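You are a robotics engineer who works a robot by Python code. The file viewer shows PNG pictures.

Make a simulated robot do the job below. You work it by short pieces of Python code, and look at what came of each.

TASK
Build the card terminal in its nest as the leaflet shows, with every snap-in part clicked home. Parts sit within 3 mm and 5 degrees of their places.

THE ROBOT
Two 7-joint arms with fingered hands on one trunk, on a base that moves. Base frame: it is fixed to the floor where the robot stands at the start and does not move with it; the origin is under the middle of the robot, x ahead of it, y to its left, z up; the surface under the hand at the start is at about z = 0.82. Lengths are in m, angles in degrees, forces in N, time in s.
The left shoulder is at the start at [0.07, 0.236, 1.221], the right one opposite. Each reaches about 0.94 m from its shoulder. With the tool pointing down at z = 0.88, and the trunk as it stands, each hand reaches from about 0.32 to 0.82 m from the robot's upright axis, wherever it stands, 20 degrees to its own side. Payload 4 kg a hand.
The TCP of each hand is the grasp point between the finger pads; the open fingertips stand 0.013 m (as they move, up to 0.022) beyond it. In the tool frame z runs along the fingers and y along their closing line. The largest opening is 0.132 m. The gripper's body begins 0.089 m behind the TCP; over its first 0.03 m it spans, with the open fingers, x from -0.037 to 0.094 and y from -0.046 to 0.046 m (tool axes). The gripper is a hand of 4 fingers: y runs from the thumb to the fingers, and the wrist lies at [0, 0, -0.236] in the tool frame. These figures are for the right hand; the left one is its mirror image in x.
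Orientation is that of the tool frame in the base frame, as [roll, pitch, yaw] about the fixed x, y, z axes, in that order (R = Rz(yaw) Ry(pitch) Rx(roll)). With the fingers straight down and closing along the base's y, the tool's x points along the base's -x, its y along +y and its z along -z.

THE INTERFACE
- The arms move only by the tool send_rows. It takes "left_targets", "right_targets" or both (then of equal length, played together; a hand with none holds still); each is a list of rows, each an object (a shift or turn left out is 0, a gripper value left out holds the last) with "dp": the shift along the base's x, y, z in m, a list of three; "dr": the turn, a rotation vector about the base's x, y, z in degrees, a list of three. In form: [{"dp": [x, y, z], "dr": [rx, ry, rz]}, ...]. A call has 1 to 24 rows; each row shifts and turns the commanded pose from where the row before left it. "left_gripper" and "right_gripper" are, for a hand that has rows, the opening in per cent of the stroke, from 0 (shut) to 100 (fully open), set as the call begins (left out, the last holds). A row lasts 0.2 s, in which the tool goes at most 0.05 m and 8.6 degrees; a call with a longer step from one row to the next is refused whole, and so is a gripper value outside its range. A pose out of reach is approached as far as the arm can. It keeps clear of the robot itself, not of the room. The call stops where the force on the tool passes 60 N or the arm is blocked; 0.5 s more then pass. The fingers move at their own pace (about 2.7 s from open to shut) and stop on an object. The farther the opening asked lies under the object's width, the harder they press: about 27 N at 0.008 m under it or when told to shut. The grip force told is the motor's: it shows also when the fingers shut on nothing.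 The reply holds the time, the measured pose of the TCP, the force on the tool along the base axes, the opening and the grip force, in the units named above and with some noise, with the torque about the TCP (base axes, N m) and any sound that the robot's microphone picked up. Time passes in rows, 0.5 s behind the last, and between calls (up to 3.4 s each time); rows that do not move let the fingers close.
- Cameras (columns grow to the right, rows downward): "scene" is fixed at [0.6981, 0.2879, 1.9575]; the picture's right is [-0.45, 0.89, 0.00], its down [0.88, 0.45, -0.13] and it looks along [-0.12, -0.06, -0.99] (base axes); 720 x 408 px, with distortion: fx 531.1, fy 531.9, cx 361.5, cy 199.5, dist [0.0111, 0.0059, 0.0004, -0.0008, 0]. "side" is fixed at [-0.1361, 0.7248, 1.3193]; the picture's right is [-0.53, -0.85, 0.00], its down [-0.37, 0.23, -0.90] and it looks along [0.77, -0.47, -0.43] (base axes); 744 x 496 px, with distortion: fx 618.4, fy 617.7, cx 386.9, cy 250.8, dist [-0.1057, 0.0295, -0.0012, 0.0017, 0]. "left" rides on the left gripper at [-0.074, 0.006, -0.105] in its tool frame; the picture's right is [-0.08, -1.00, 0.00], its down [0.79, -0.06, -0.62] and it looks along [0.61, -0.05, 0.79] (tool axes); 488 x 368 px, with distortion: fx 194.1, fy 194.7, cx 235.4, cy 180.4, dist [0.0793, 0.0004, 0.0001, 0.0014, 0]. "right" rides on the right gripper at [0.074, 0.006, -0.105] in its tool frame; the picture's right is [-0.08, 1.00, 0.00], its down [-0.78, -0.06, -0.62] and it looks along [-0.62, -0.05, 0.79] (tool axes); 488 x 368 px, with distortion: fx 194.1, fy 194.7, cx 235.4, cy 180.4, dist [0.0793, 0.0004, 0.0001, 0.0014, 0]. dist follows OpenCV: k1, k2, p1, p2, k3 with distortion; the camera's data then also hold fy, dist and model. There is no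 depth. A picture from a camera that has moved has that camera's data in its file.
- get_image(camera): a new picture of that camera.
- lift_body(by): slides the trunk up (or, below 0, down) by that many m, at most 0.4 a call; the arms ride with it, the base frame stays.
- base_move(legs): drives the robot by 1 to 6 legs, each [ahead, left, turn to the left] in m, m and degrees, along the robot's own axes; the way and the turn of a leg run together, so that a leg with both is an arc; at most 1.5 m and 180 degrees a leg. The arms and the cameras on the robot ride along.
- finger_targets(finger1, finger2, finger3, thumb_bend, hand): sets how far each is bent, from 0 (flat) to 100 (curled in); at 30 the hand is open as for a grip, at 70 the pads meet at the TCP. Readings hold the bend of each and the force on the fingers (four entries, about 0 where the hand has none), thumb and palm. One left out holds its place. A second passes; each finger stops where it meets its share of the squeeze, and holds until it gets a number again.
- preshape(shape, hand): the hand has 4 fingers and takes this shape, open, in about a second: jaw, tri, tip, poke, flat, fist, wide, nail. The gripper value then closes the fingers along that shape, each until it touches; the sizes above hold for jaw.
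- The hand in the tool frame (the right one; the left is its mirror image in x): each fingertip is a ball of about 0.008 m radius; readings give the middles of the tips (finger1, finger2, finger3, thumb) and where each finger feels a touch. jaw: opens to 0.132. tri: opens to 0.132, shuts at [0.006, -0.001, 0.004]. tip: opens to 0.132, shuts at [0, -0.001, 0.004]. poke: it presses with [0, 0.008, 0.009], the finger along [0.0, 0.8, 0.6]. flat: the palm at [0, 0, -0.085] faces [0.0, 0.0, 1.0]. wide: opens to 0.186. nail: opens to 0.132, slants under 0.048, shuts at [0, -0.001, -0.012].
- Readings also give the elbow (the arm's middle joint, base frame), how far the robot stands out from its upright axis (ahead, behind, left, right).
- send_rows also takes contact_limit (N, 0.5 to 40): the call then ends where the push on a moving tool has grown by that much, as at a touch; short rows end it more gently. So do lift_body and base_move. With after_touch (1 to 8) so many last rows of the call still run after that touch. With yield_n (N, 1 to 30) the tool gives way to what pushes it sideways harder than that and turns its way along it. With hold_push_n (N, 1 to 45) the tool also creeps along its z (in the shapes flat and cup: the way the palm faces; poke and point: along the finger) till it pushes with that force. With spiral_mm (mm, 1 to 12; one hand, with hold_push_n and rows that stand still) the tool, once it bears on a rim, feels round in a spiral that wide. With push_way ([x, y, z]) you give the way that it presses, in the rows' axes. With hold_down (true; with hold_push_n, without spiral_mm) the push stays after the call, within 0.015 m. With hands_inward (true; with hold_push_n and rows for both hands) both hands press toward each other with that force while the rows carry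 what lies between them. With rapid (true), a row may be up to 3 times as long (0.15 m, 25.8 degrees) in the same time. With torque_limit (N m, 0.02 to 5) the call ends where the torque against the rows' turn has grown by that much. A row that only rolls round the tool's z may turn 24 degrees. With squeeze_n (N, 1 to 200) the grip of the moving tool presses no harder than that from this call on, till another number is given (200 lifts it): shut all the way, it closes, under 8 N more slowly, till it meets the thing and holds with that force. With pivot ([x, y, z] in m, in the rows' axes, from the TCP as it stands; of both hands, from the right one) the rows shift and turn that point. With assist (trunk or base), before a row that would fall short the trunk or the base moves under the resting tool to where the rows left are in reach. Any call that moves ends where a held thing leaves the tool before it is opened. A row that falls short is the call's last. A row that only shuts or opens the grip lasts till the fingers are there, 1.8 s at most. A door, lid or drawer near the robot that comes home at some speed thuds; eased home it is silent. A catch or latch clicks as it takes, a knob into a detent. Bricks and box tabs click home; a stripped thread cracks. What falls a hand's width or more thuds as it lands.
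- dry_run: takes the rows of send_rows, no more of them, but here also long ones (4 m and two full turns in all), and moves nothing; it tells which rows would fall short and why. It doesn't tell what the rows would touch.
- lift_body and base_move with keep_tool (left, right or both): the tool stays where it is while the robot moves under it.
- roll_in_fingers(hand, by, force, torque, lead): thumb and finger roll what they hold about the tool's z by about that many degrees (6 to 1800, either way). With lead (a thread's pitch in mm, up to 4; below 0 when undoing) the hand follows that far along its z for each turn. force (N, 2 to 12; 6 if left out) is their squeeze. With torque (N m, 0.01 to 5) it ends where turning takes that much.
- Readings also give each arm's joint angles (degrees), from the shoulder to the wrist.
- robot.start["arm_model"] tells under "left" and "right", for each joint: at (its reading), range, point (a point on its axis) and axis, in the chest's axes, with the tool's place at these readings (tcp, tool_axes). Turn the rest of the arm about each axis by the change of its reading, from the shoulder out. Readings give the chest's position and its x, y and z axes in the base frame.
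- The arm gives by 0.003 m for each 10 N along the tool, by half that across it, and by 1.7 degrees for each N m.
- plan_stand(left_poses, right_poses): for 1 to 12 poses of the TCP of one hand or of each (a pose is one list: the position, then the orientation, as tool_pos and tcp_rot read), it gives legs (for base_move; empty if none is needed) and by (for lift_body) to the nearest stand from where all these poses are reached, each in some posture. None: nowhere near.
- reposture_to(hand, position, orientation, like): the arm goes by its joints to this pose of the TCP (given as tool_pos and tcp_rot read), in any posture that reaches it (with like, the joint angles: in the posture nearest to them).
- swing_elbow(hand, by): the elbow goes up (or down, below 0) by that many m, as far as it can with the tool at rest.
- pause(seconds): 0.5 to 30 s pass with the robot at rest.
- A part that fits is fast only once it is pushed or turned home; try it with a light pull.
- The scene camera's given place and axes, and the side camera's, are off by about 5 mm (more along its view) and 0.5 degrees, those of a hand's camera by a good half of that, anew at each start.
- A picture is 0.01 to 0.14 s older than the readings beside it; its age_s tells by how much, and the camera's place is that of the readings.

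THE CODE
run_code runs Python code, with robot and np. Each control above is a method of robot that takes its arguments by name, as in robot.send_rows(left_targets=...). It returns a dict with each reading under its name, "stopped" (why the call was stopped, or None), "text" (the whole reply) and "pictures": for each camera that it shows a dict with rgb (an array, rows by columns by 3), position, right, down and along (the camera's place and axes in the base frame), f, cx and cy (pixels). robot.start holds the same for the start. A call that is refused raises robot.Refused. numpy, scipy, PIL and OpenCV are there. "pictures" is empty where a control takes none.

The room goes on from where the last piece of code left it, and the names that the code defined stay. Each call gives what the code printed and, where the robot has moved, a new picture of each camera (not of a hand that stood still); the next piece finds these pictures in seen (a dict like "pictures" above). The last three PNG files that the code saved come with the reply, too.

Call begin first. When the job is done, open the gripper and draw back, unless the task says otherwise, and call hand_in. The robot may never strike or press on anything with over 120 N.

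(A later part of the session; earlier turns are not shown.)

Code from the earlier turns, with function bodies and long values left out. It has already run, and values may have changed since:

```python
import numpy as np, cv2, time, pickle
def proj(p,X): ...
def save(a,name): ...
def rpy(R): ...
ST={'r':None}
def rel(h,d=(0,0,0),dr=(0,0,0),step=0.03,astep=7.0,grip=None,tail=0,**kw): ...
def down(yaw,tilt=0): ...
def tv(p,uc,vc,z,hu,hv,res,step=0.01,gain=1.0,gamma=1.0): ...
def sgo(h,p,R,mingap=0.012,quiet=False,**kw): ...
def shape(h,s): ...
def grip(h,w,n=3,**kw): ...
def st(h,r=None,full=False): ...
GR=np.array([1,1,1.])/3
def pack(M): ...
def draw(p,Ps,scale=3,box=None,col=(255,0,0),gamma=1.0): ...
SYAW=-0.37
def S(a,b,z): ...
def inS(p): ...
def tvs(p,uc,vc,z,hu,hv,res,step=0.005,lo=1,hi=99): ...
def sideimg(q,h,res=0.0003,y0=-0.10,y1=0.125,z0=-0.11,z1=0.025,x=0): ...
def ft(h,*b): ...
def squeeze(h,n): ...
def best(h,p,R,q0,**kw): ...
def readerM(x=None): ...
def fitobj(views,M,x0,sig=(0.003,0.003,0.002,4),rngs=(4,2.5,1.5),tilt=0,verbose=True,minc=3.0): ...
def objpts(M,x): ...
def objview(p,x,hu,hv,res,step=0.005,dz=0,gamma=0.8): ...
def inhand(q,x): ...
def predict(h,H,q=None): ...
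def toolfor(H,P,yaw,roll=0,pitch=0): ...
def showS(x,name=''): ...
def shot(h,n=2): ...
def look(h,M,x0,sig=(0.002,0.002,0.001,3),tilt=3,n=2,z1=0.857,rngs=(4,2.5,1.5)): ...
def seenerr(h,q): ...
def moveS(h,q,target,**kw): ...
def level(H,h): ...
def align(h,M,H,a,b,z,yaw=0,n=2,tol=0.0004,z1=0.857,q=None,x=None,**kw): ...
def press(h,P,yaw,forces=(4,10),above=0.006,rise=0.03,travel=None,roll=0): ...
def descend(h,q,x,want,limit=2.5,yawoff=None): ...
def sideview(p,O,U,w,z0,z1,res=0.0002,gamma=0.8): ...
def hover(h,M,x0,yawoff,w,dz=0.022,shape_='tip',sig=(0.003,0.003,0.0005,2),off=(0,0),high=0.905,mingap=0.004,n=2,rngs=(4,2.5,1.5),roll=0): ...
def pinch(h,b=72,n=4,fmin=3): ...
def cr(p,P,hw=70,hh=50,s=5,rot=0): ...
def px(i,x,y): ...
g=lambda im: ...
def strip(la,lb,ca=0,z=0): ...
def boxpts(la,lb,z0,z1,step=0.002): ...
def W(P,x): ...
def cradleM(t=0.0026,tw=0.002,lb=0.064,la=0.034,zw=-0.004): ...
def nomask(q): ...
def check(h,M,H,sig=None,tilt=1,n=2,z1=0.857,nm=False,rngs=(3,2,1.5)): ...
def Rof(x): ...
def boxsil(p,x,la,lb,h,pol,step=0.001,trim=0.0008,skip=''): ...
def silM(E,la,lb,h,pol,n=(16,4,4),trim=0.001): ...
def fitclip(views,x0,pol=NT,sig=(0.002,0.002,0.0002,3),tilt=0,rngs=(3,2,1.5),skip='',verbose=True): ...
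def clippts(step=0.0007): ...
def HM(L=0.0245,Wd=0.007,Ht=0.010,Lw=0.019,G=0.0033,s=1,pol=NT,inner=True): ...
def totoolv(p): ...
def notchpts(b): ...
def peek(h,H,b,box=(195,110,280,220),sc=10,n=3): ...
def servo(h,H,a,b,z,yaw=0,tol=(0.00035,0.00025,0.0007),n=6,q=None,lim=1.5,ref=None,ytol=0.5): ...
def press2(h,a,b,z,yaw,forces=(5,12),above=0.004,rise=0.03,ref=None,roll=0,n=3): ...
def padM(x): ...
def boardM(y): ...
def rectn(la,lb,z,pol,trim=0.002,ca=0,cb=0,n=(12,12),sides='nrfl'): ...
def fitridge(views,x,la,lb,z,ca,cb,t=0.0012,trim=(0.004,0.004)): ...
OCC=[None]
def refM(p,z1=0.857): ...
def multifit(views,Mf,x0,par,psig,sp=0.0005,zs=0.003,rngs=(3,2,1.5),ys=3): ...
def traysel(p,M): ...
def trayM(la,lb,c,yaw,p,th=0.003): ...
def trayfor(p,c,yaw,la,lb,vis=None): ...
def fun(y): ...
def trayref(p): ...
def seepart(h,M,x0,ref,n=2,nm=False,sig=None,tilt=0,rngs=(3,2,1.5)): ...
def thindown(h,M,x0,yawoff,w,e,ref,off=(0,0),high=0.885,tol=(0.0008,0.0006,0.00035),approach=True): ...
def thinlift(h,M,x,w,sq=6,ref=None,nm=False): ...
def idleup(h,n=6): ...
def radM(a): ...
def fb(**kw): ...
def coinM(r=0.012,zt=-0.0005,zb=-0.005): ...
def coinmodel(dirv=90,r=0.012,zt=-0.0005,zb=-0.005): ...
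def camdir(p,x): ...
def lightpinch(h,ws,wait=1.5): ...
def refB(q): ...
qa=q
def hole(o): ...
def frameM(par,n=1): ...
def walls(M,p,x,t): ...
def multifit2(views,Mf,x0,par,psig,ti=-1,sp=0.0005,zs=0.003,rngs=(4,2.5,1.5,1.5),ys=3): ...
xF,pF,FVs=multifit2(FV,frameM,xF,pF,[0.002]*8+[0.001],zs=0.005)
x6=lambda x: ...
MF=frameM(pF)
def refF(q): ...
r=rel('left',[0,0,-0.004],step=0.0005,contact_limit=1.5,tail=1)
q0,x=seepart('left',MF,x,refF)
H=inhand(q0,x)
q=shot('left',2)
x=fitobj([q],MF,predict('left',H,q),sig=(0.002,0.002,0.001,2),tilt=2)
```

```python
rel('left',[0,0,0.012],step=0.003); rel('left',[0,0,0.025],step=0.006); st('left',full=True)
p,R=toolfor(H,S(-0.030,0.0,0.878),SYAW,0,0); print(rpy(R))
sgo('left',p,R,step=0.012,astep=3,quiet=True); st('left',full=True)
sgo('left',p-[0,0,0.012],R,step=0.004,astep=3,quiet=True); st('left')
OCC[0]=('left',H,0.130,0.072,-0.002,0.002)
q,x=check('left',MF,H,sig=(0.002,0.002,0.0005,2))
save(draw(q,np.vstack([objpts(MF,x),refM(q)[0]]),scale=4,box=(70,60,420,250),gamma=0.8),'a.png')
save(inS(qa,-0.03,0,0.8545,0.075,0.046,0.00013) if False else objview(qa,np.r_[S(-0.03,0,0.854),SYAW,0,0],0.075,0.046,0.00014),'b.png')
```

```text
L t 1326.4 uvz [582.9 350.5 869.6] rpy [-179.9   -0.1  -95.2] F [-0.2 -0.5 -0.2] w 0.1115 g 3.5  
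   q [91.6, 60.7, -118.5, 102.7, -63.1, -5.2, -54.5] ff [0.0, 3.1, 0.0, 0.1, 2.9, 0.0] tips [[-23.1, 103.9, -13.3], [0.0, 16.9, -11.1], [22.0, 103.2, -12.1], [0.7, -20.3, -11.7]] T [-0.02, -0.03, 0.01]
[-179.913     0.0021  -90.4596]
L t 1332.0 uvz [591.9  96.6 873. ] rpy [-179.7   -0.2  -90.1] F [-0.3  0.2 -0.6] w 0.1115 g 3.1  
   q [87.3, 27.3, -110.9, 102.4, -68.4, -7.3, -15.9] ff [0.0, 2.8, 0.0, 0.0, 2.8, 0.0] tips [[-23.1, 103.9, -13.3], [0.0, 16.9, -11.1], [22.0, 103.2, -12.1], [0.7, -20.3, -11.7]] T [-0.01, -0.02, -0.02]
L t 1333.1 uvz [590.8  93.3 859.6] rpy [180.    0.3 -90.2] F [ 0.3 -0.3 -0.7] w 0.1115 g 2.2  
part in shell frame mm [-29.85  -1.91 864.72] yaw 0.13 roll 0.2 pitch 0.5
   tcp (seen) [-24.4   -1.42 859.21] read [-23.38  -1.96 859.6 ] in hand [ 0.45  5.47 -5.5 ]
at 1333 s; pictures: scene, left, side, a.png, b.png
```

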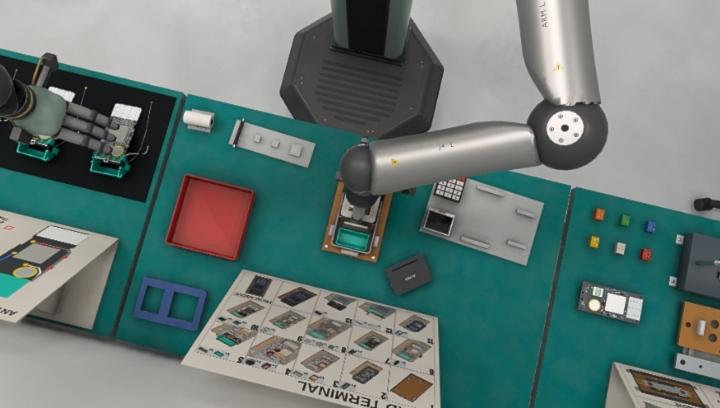

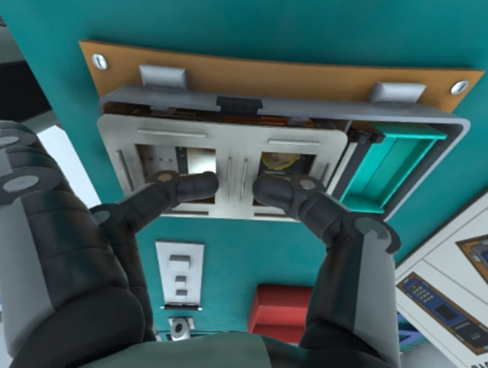

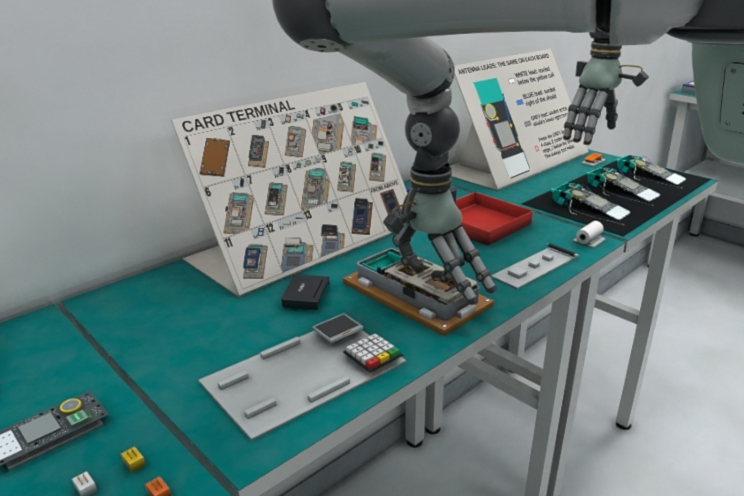

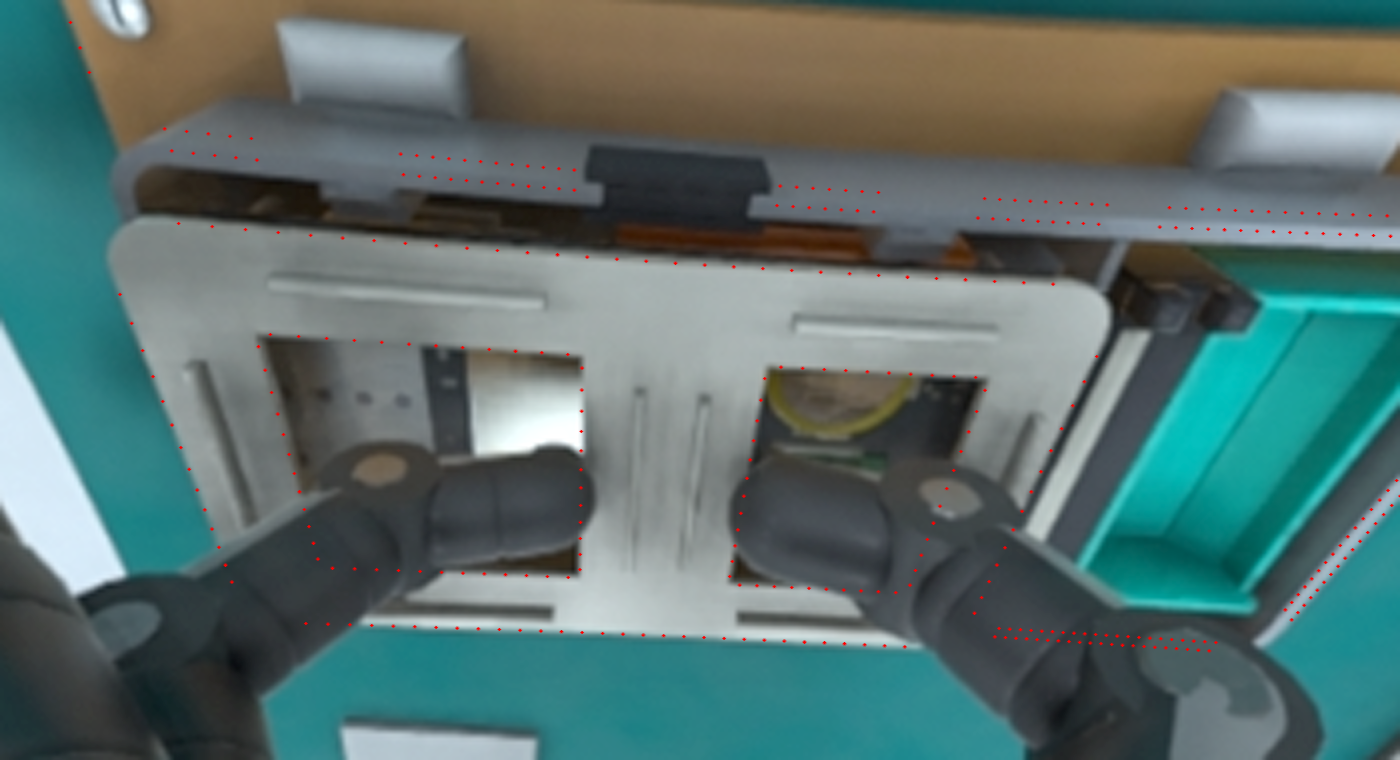

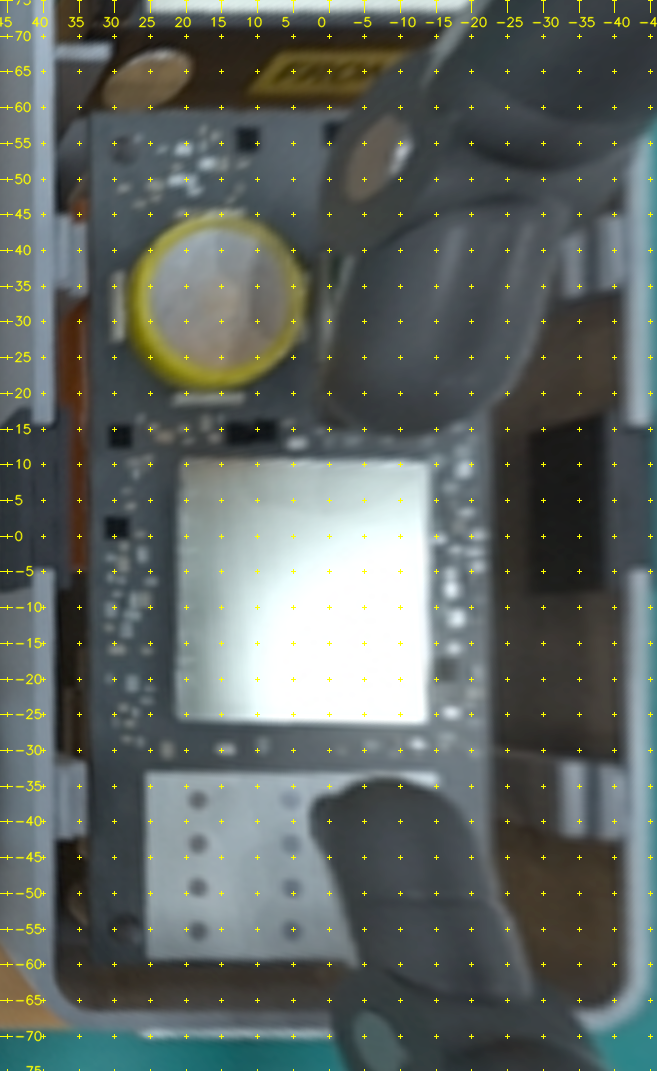

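```python
H=inhand(q,x); OCC[0]=('left',H,0.130,0.072,-0.002,0.002)
q,x=servo('left',H,-0.0296,0.0001,0.8598,lim=1.3,q=q)
r=rel('left',S(-0.0296,0.0001,0.8568)-x[:3],step=0.0007,contact_limit=1.4,tail=1); st('left',full=True)
q,x=check('left',MF,H,sig=(0.002,0.002,0.0005,2))
save(draw(q,np.vstack([objpts(MF,x)]),scale=4,box=(70,60,420,250),gamma=0.8),'a.png')
```

```text
err mm [-0.25 -2.01  4.92] dyaw -0.13 read-seen [ 1.  -0.6  0.4]
  err mm [-0.49 -0.68  0.24] dyaw -0.13 read-seen [ 0.2 -0.1  0.5]
  err mm [ 0.78 -0.14 -0.35] dyaw -0.08 read-seen [0.8 1.  0.6]
  err mm [-0.44  2.72 -0.09] dyaw -0.15 read-seen [ 0.  -0.6  1.4]
  err mm [-0.11 -0.12  0.42] dyaw -0.10 read-seen [ 0.5 -1.7  1. ]
L t 1337.4 uvz [589.2  94.5 852.4] rpy [-179.9    0.3  -90.2] F [-0.1  0.3 -0.2] w 0.1115 g 3.4  
   q [85.2, 26.0, -111.8, 100.1, -67.3, -8.6, -16.8] ff [0.1, 2.9, 0.1, 0.0, 2.9, 0.0] tips [[-23.1, 103.9, -13.3], [0.0, 16.9, -11.1], [22.0, 103.2, -12.1], [0.7, -20.3, -11.7]] T [0.0, 0.05, -0.02]
part in shell frame mm [-29.83  -0.1  857.54] yaw 0.06 roll 0.0 pitch 0.5
   tcp (seen) [-24.39   0.36 852.08] read [-24.96  -0.78 852.4 ] in hand [ 0.42  5.44 -5.47]
at 1337 s; pictures: scene, left, side, a.png
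```

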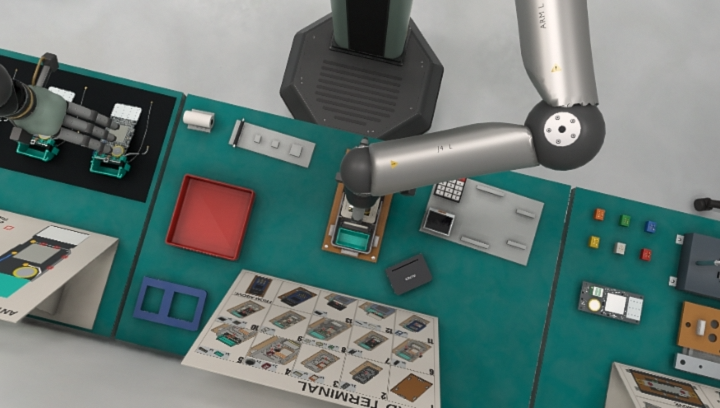

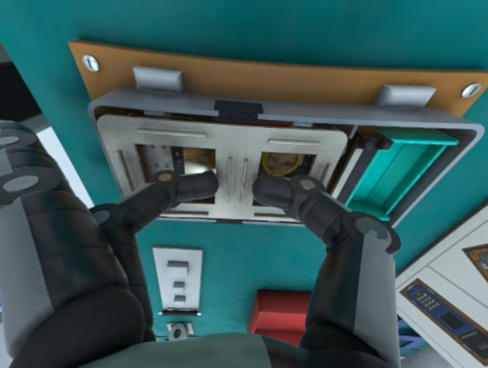

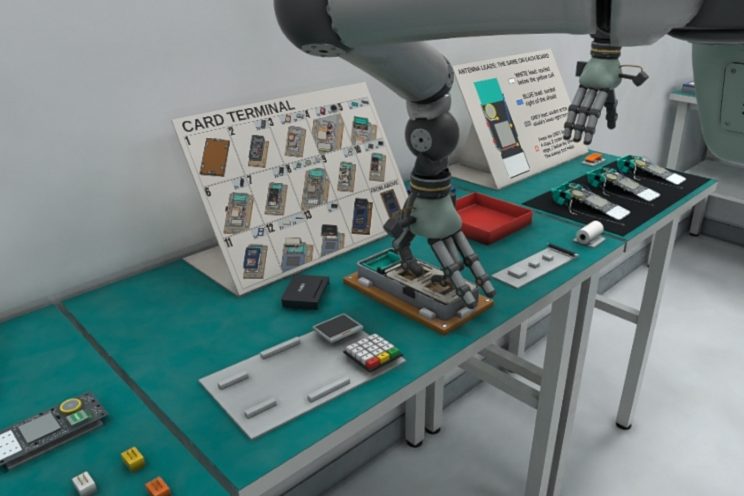

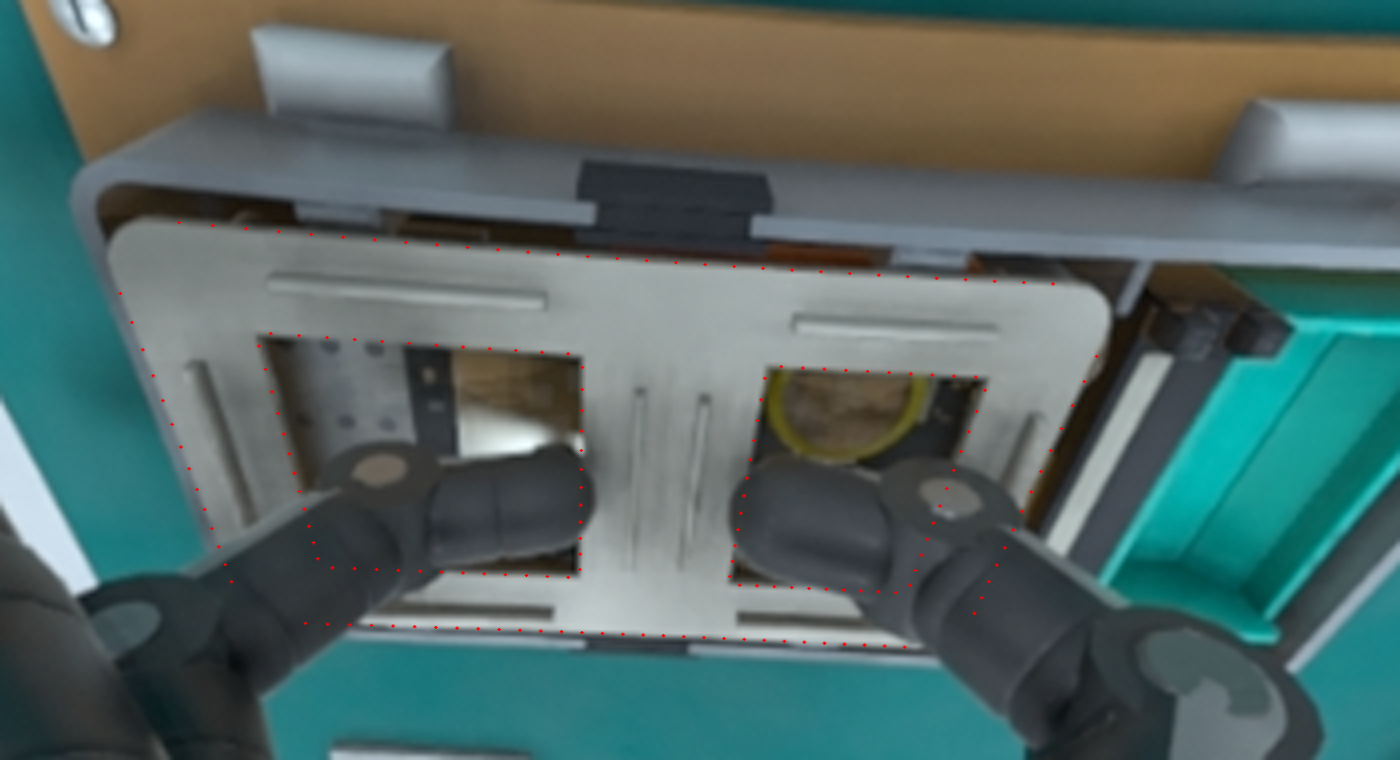

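```python
r=rel('left',[0.0004,0.0002,-0.004],step=0.0006,contact_limit=1.4,tail=1); st('left',full=True); print(r.get('left_touch'))
q,x=check('left',MF,H,sig=(0.002,0.002,0.0005,2))
save(draw(q,np.vstack([objpts(MF,x)]),scale=4,box=(70,60,420,250),gamma=0.8),'a.png')
```

```text
L t 1338.7 uvz [589.9  93.8 850.1] rpy [180.    0.3 -90.3] F [ 0.5  0.1 -0.1] w 0.1117 g 3.0 STOP: stopped in row 4 (left hand): the force on the tool changed by as much as was asked; the comman 
   q [85.1, 25.9, -111.8, 100.1, -67.2, -8.7, -16.8] ff [0.0, 3.1, 0.0, 0.1, 3.1, 0.0] tips [[-23.1, 103.9, -13.3], [0.0, 16.9, -11.1], [22.0, 103.2, -12.1], [0.7, -20.3, -11.7]] T [0.0, -0.01, -0.01]
[None, [0.0001, 0.0118, -0.0034], None, [-0.0002, -0.0132, -0.003]]
part in shell frame mm [-29.55  -0.4  856.61] yaw 0.08 roll -0.3 pitch 1.6
   tcp (seen) [-24.34   0.06 850.9 ] read [-24.29  -1.45 850.1 ] in hand [ 0.42  5.22 -5.71]
at 1339 s; pictures: scene, side, a.png
```

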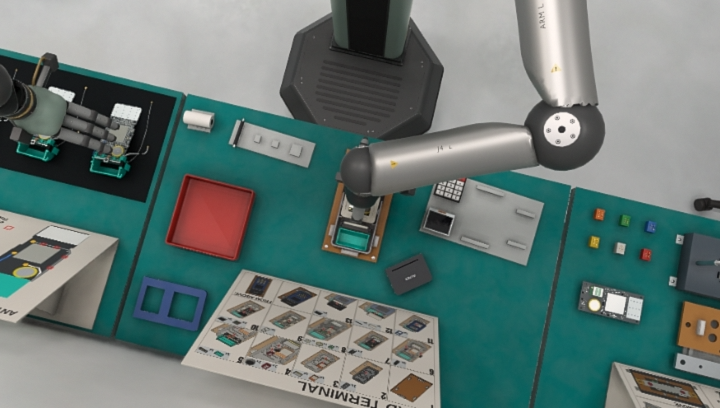

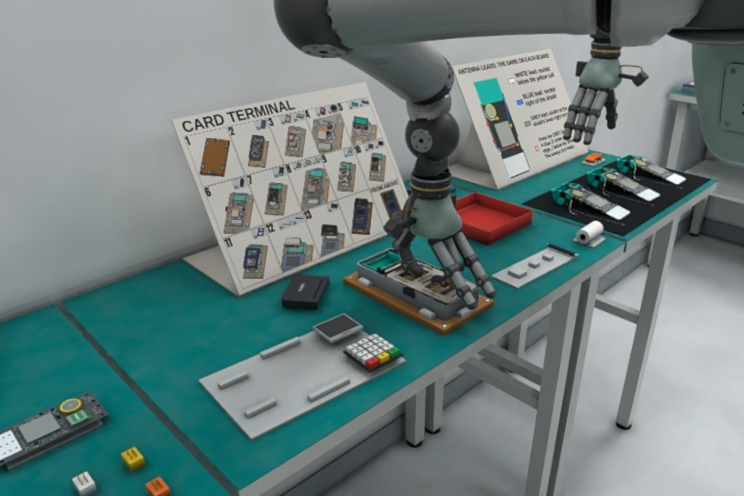

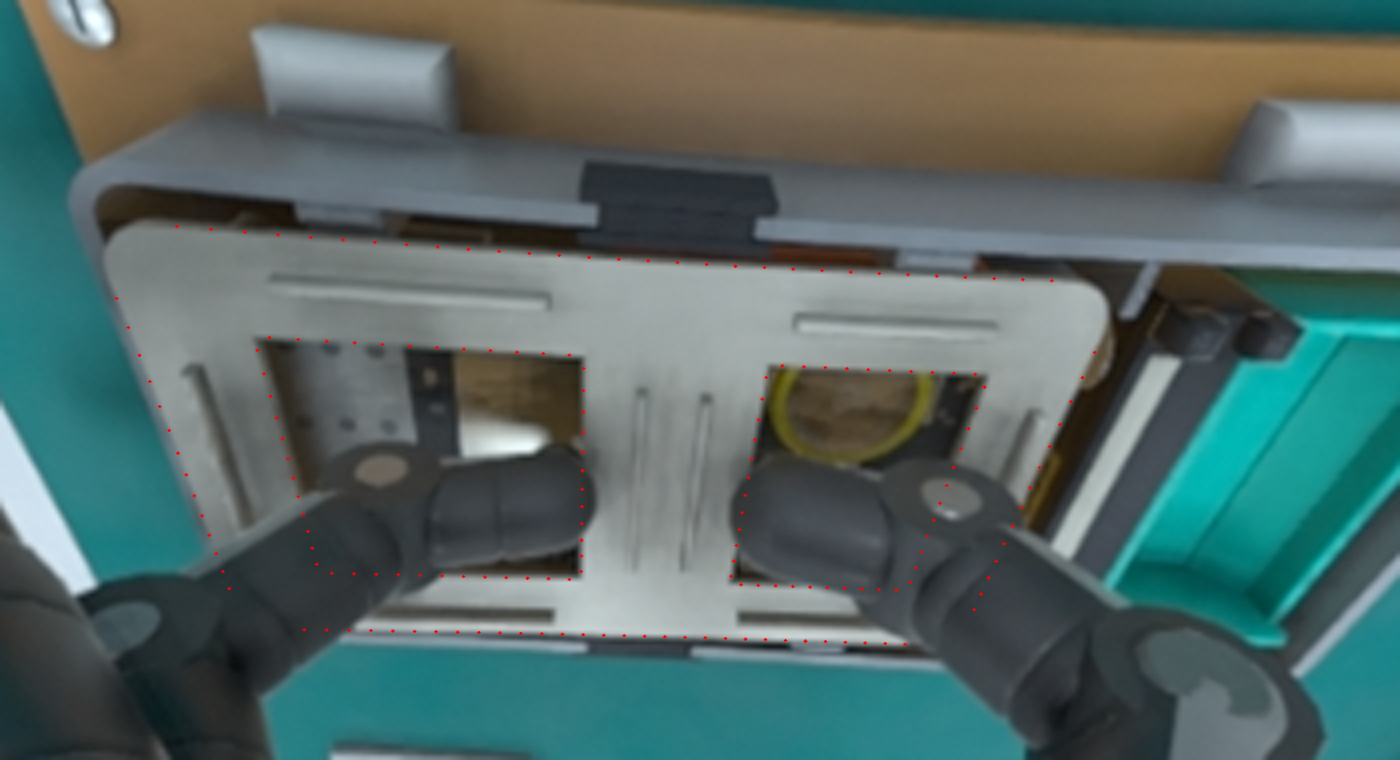

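```python
r=rel('left',[0.0007,0.0004,0.0005],tail=1); st('left')
q,x=check('left',MF,H,sig=(0.002,0.002,0.0005,2))
r=rel('left',np.r_[(S(-0.0289,0.0001,0)-x[:3])[:2],-0.004],step=0.0006,contact_limit=1.4,tail=1); st('left',full=True); print(r.get('left_touch'))
q,x=check('left',MF,H,sig=(0.002,0.002,0.0005,2))
save(draw(q,np.vstack([objpts(MF,x)]),scale=4,box=(70,60,420,250),gamma=0.8),'a.png')
```

```text
L t 1339.2 uvz [591.8  93.5 851.2] rpy [180.    0.3 -90.2] F [0.2 0.1 0.1] w 0.1117 g 3.1  
part in shell frame mm [-29.29  -0.33 857.08] yaw 0.15 roll -0.1 pitch 1.4
   tcp (seen) [-24.04   0.14 851.41] read [-22.41  -1.78 851.2 ] in hand [ 0.43  5.25 -5.67]
L t 1340.8 uvz [590.6  93.7 850.4] rpy [-179.9    0.3  -90.2] F [-1.2  0.4 -0.5] w 0.1116 g 3.5 STOP: stopped in row 5 (left hand): the force on the tool changed by as much as was asked; the comman ['heard: snap']
   q [85.0, 26.0, -111.9, 99.8, -67.1, -8.8, -17.1] ff [0.0, 3.2, 0.0, 0.1, 2.4, 0.0] tips [[-23.1, 103.9, -13.3], [0.0, 16.9, -11.1], [22.0, 103.2, -12.1], [0.7, -20.3, -11.7]] T [-0.01, -0.01, 0.01]
[None, [0.0, 0.0117, -0.0034], None, [-0.0006, -0.0146, -0.0038]]
part in shell frame mm [-29.75   0.17 855.55] yaw 0.04 roll -0.3 pitch 0.2
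   tcp (seen) [-24.32   0.72 849.97] read [-23.58  -1.51 850.4 ] in hand [ 0.52  5.43 -5.58]
at 1341 s; pictures: scene, side, a.png
```

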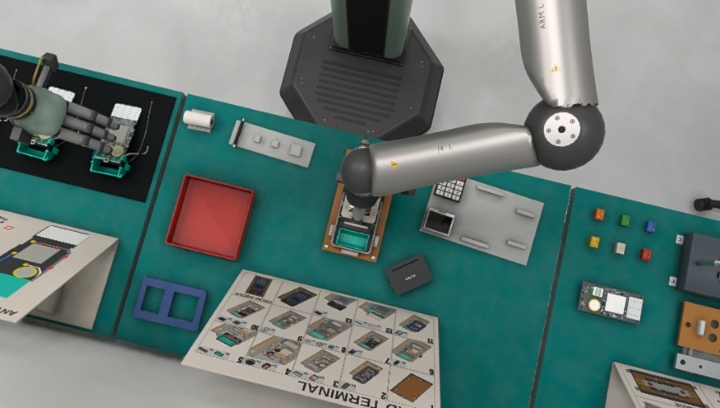

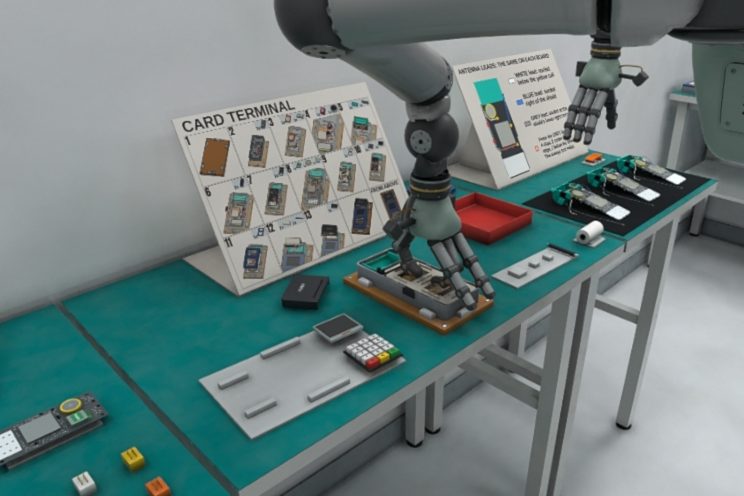

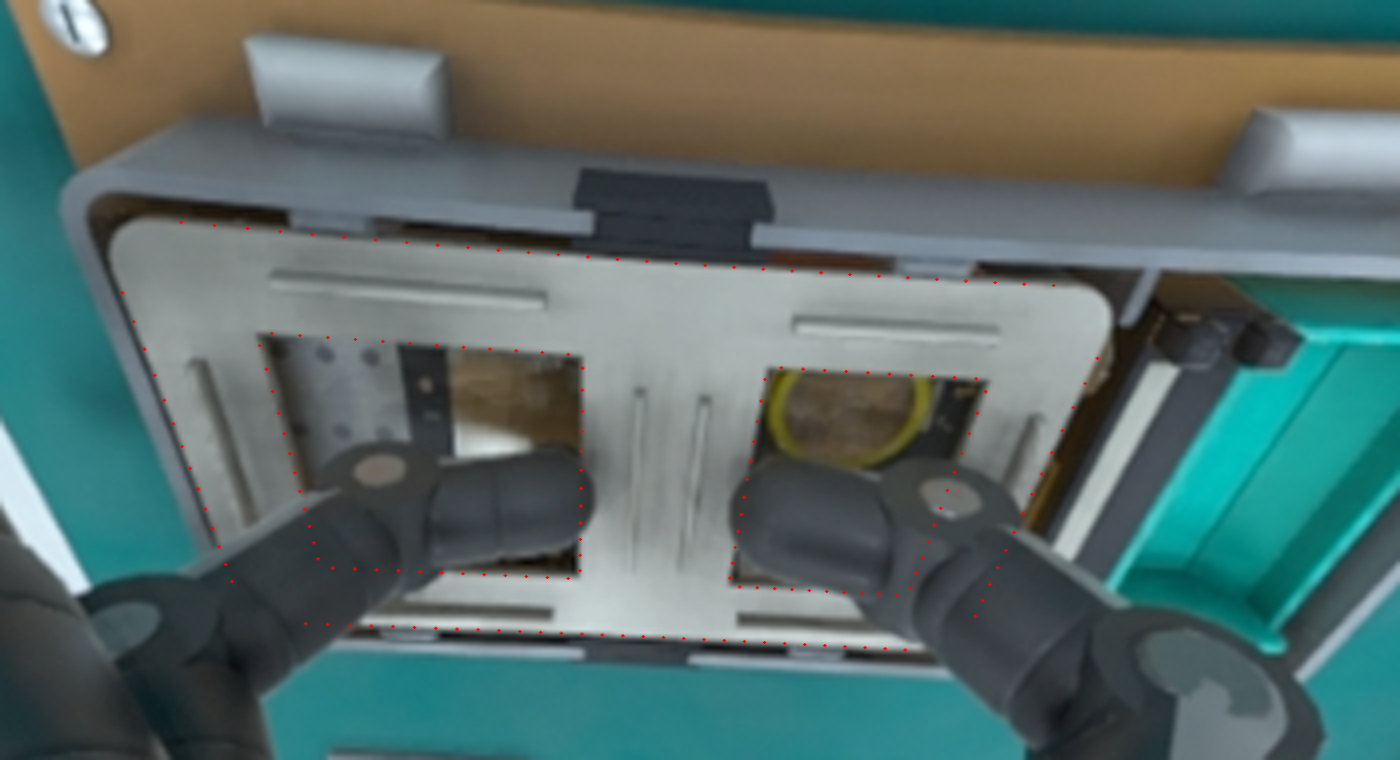

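```python
grip('left',0.028,n=4); st('left',full=True)
rel('left',[0,0,0.008],step=0.002); OCC[0]=None
rel('left',[0,-0.03,0.035],step=0.01); shape('left','jaw')
q,xFs=look('left',MF,np.r_[S(-0.02975,0.0001,0.8555),SYAW],tilt=1); qF=[q]
sgo('left',S(0.0,0,0.90),down(0),astep=8,quiet=True)
q,x=look('left',MF,np.r_[S(-0.02975,0.0001,0.8555),SYAW],tilt=1); qF.append(q)
xFs=fitobj(qF,MF,np.r_[S(-0.02975,0.0001,0.8555),SYAW]); showS(xFs,'frame')
save(np.hstack([objview(p,xFs,0.07,0.042,0.00014,dz=0.002,gamma=1.5) for p in qF]),'a.png')
save(np.hstack([tv(FVs[3],0.567,0.266,0.8425,0.075,0.042,0.00014,step=0.01),tv(FVs[3],0.567,0.266,0.837,0.075,0.042,0.00014,step=0.01,gamma=0.6)]),'b.png')
```

```text
L t 1342.4 uvz [590.9  93.7 850.4] rpy [180.    0.3 -90.2] F [ 0.3  0.  -0.5] w 0.0277 g 0.2  
   q [85.0, 26.0, -111.9, 99.8, -67.1, -8.8, -17.1] ff [0.2, 0.0, 0.0, 0.1, 0.1, 0.0] tips [[-23.0, 102.3, -12.6], [0.6, 22.5, -10.1], [22.3, 100.9, -11.4], [-1.4, -24.3, -12.6]] T [0.0, 0.0, 0.02]
part in shell frame mm [-29.71   0.18 855.55] yaw 0.17 roll -0.3 pitch 0.1
   tcp (seen) [-23.38 -28.83 892.75] read [-21.93 -29.18 892.7 ]
part in shell frame mm [-29.7   -0.05 855.87] yaw 0.15 roll -0.1 pitch 0.1
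   tcp (seen) [ -0.85   0.26 900.26] read [ -0.3   -0.18 898.8 ]
  fit n 344 inl 0.97 med 0.19
  obj mm [584.5   95.38 855.57] yaw,roll,pitch [-0.19 -0.    0.  ] sd [0.05 0.04 0.11] [0.06 0.   0.  ]
frame in shell frame mm [-29.7    0.09 855.57] yaw 0.18 roll -0.0 pitch 0.0
at 1349 s; pictures: scene, left, side, a.png, b.png
```

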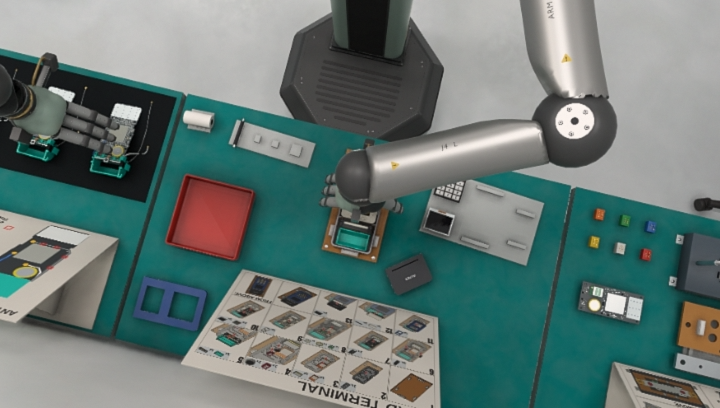

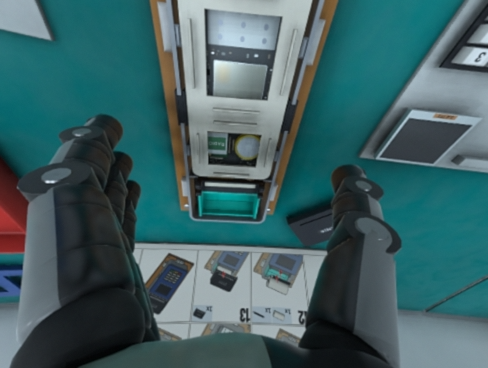

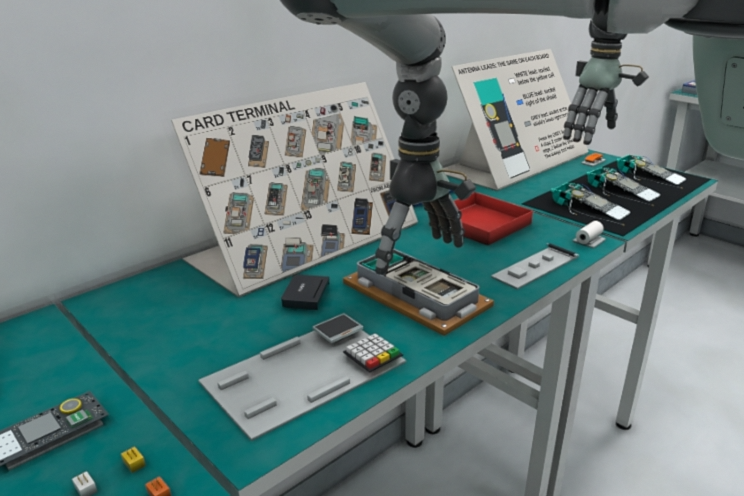

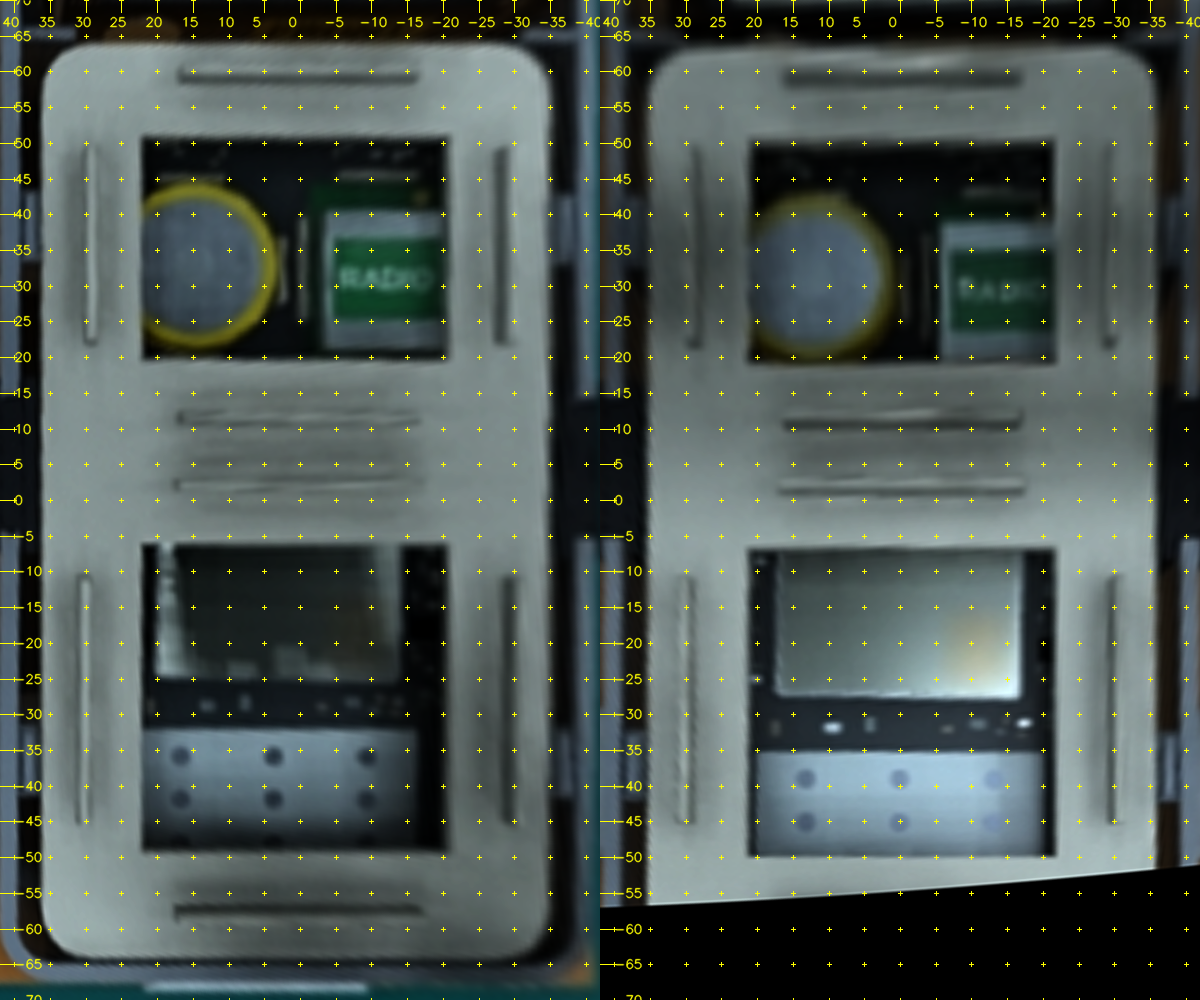

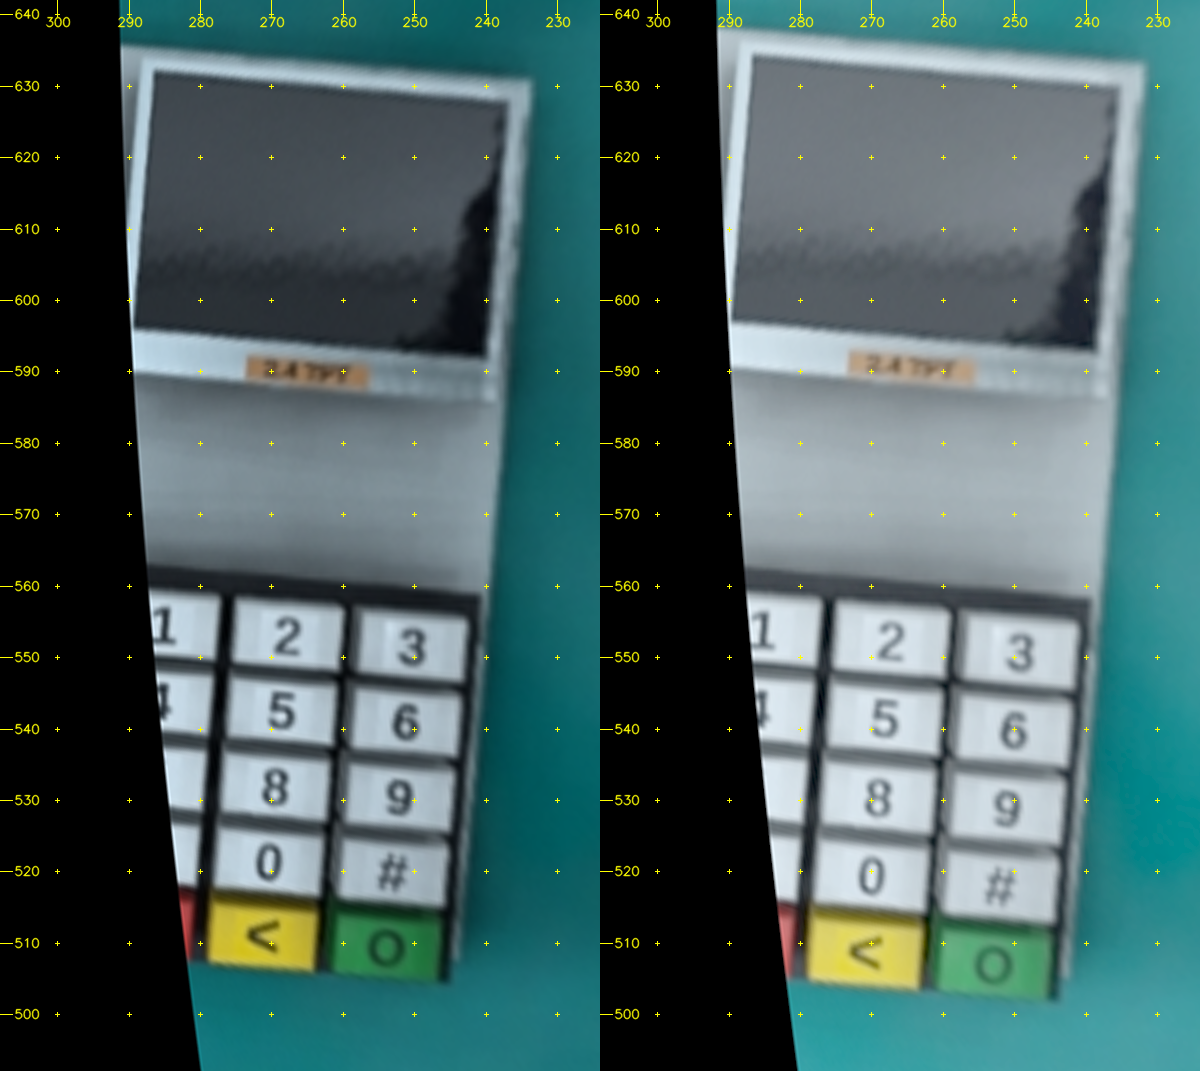

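```python
def dispM(par):
    L,Wd,cs,ls,ws,t=par
    return pack(rectn(L,Wd,0,GR,trim=0.002,n=(14,16)))
def screenM(par):
    ls,ws,t=par
    return pack(rectn(ls,ws,0,-GR,trim=0.002,n=(14,16)))
vs=[FVs[i] for i in (0,1,2,3,5,6,7)]
xD,pD,_=multifit2(vs,screenM,[0.6125,0.2635,0.838,-4.8],[0.037,0.051,0],[0.002,0.002,1e-7],sp=0.0003,zs=0.004)
def keyM(par):
    pa,pb,la,lb,t=par; o=[]
    for i in range(5):
        for j in range(3):
            if i>0: o+=rectn(la,lb,0,GR,ca=(i-2)*pa,cb=(j-1)*pb,trim=0.0015,n=(3,4))
    return pack(o)
xK,pK,_=multifit2([FVs[i] for i in (0,1,3,4,7)],keyM,[0.5325,0.2695,0.8426,-4.8],[0.0107,0.0173,0.009,0.015,0.0],[0.0005,0.0005,0.001,0.001,1e-7],sp=0.0003,rngs=(2,1.5,1.5))
def bx(la,lb,z): return pack(rectn(la,lb,z,GR,trim=0,n=(20,20)))[0]
ims=[]
for i in (1,7):
    p=FVs[i]; c=proj(p,xK[None,:3])[0].astype(int)
    ims.append(draw(p,np.vstack([objpts(keyM(pK),x6(xK)),W(bx(0.058,0.058,-0.0075),x6(xK)),W(bx(0.058,0.058,-0.0104),x6(xK))]),scale=7,box=(c[0]-55,c[1]-55,c[0]+55,c[1]+55),gamma=0.6))
save(np.hstack(ims),'a.png'); ims=[]
for i in (1,6):
    p=FVs[i]; c=proj(p,xD[None,:3])[0].astype(int)
    ims.append(draw(p,np.vstack([objpts(screenM(pD),x6(xD)),W(bx(0.046,0.056,0)+[-0.002,0,0],x6(xD))]),scale=7,box=(c[0]-55,c[1]-55,c[0]+55,c[1]+55),gamma=0.8))
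save(np.hstack(ims),'b.png')
```

```text
fit n 408 inl 1.00 med 0.09
  pose [613.28 262.61 837.42] -4.94 par [37.51 51.49 -0.  ] sd [0.12 0.14 0.  ] zsd 0.35
  shifts [[-0.1, -0.0, -0.1], [0.0, 0.0, 0.0], [0.2, -0.0, -0.1], [0.0, 0.0, 0.1], [-0.0, -0.0, 0.1], [-0.0, -0.0, 0.1], [-0.1, 0.0, -0.1]]
  fit n 806 inl 0.97 med 0.10
  pose [531.65 269.63 842.53] -4.94 par [10.59 17.49  8.33 14.84 -0.  ] sd [0.04 0.06 0.05 0.07 0.  ] zsd 0.40
  shifts [[-0.2, 0.1, 0.0], [-0.0, 0.0, 0.1], [0.2, -0.2, -0.1], [0.0, -0.1, -0.1], [-0.0, 0.2, 0.1]]
at 1349 s; pictures: a.png, b.png
```

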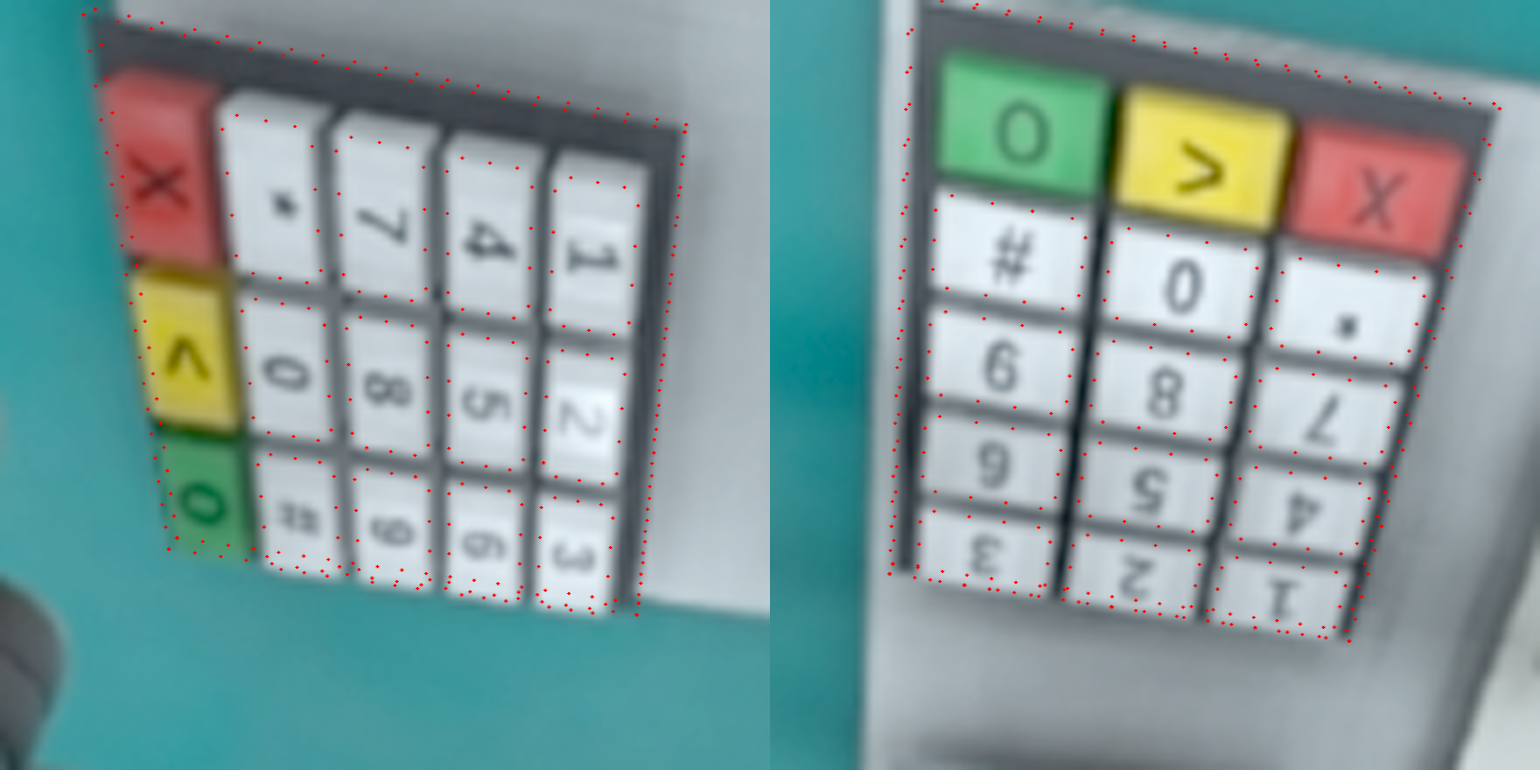

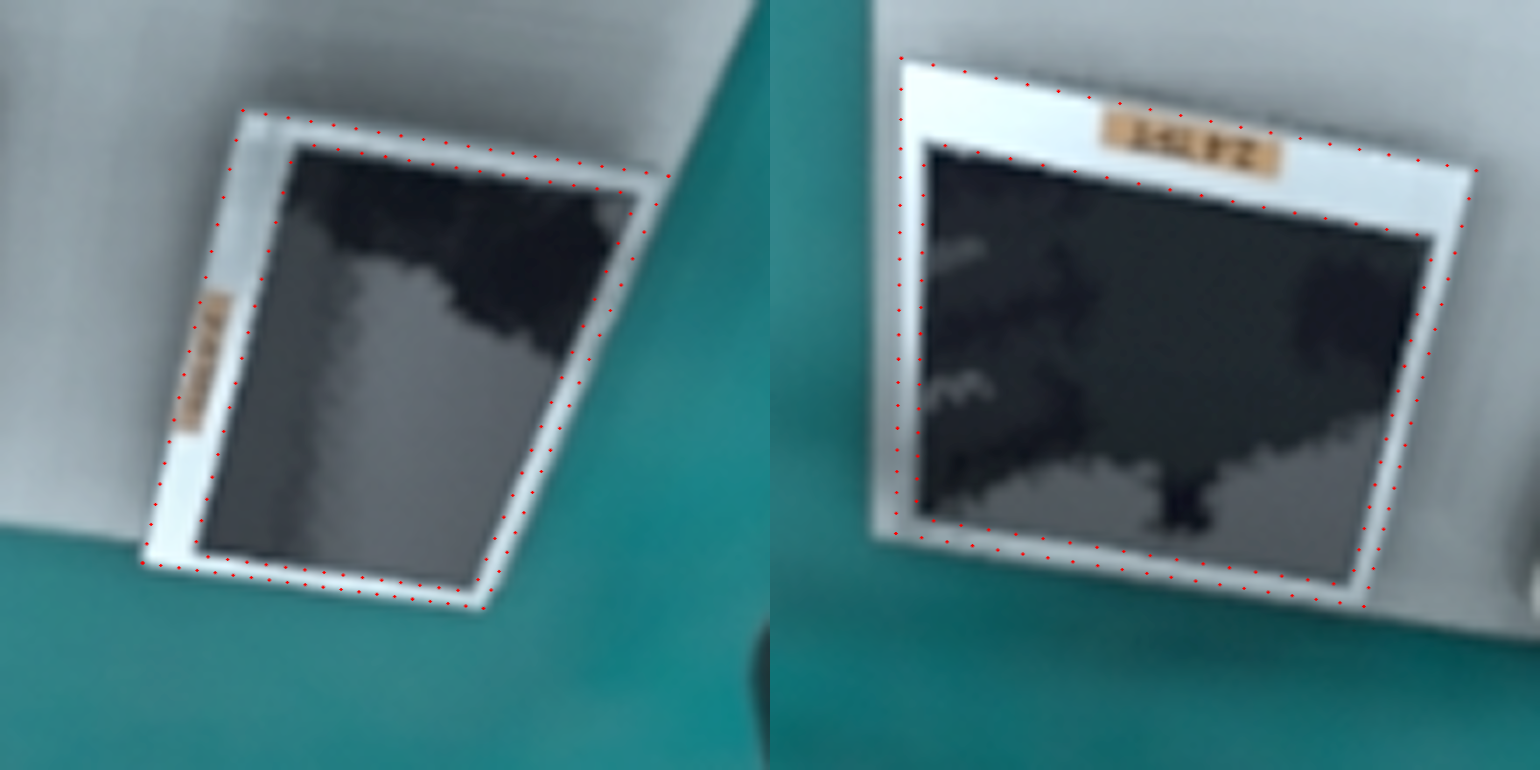

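```python
rel('left',[0,0,0.02])
shape('left','nail')
for w in (0.070,0.062,0.057,0.053,0.049,0.045,0.041):
    grip('left',w,n=3); r=ST['r']; t=np.array(r['left_fingertips'])*1000; print(w,r['left_grip_width'],t[1].round(1),t[3].round(1),'spacing %.1f'%(t[1,1]-t[3,1]))
```

```text
0.07 0.07 [ 0.3 42.1  3.1] [  0.  -44.8   2.1] spacing 86.9
0.062 0.0618 [ 0.5 39.9 -0.9] [  0.3 -39.2  -2.6] spacing 79.1
0.057 0.0556 [ 0.4 34.  -5. ] [ -1.1 -37.   -7.2] spacing 71.0
0.053 0.0523 [ 0.4 31.4 -6.9] [  0.3 -33.5 -10.2] spacing 64.9
0.049 0.0419 [-0.2 29.1 -9.9] [ -0.1 -32.5 -12.3] spacing 61.6
0.045 0.0433 [  0.8  30.1 -11.1] [ -1.  -31.9 -13. ] spacing 62.0
0.041 0.0406 [  0.2  29.2 -10.9] [  0.1 -30.3 -12.9] spacing 59.5
at 1360 s; pictures: scene, left, side
```

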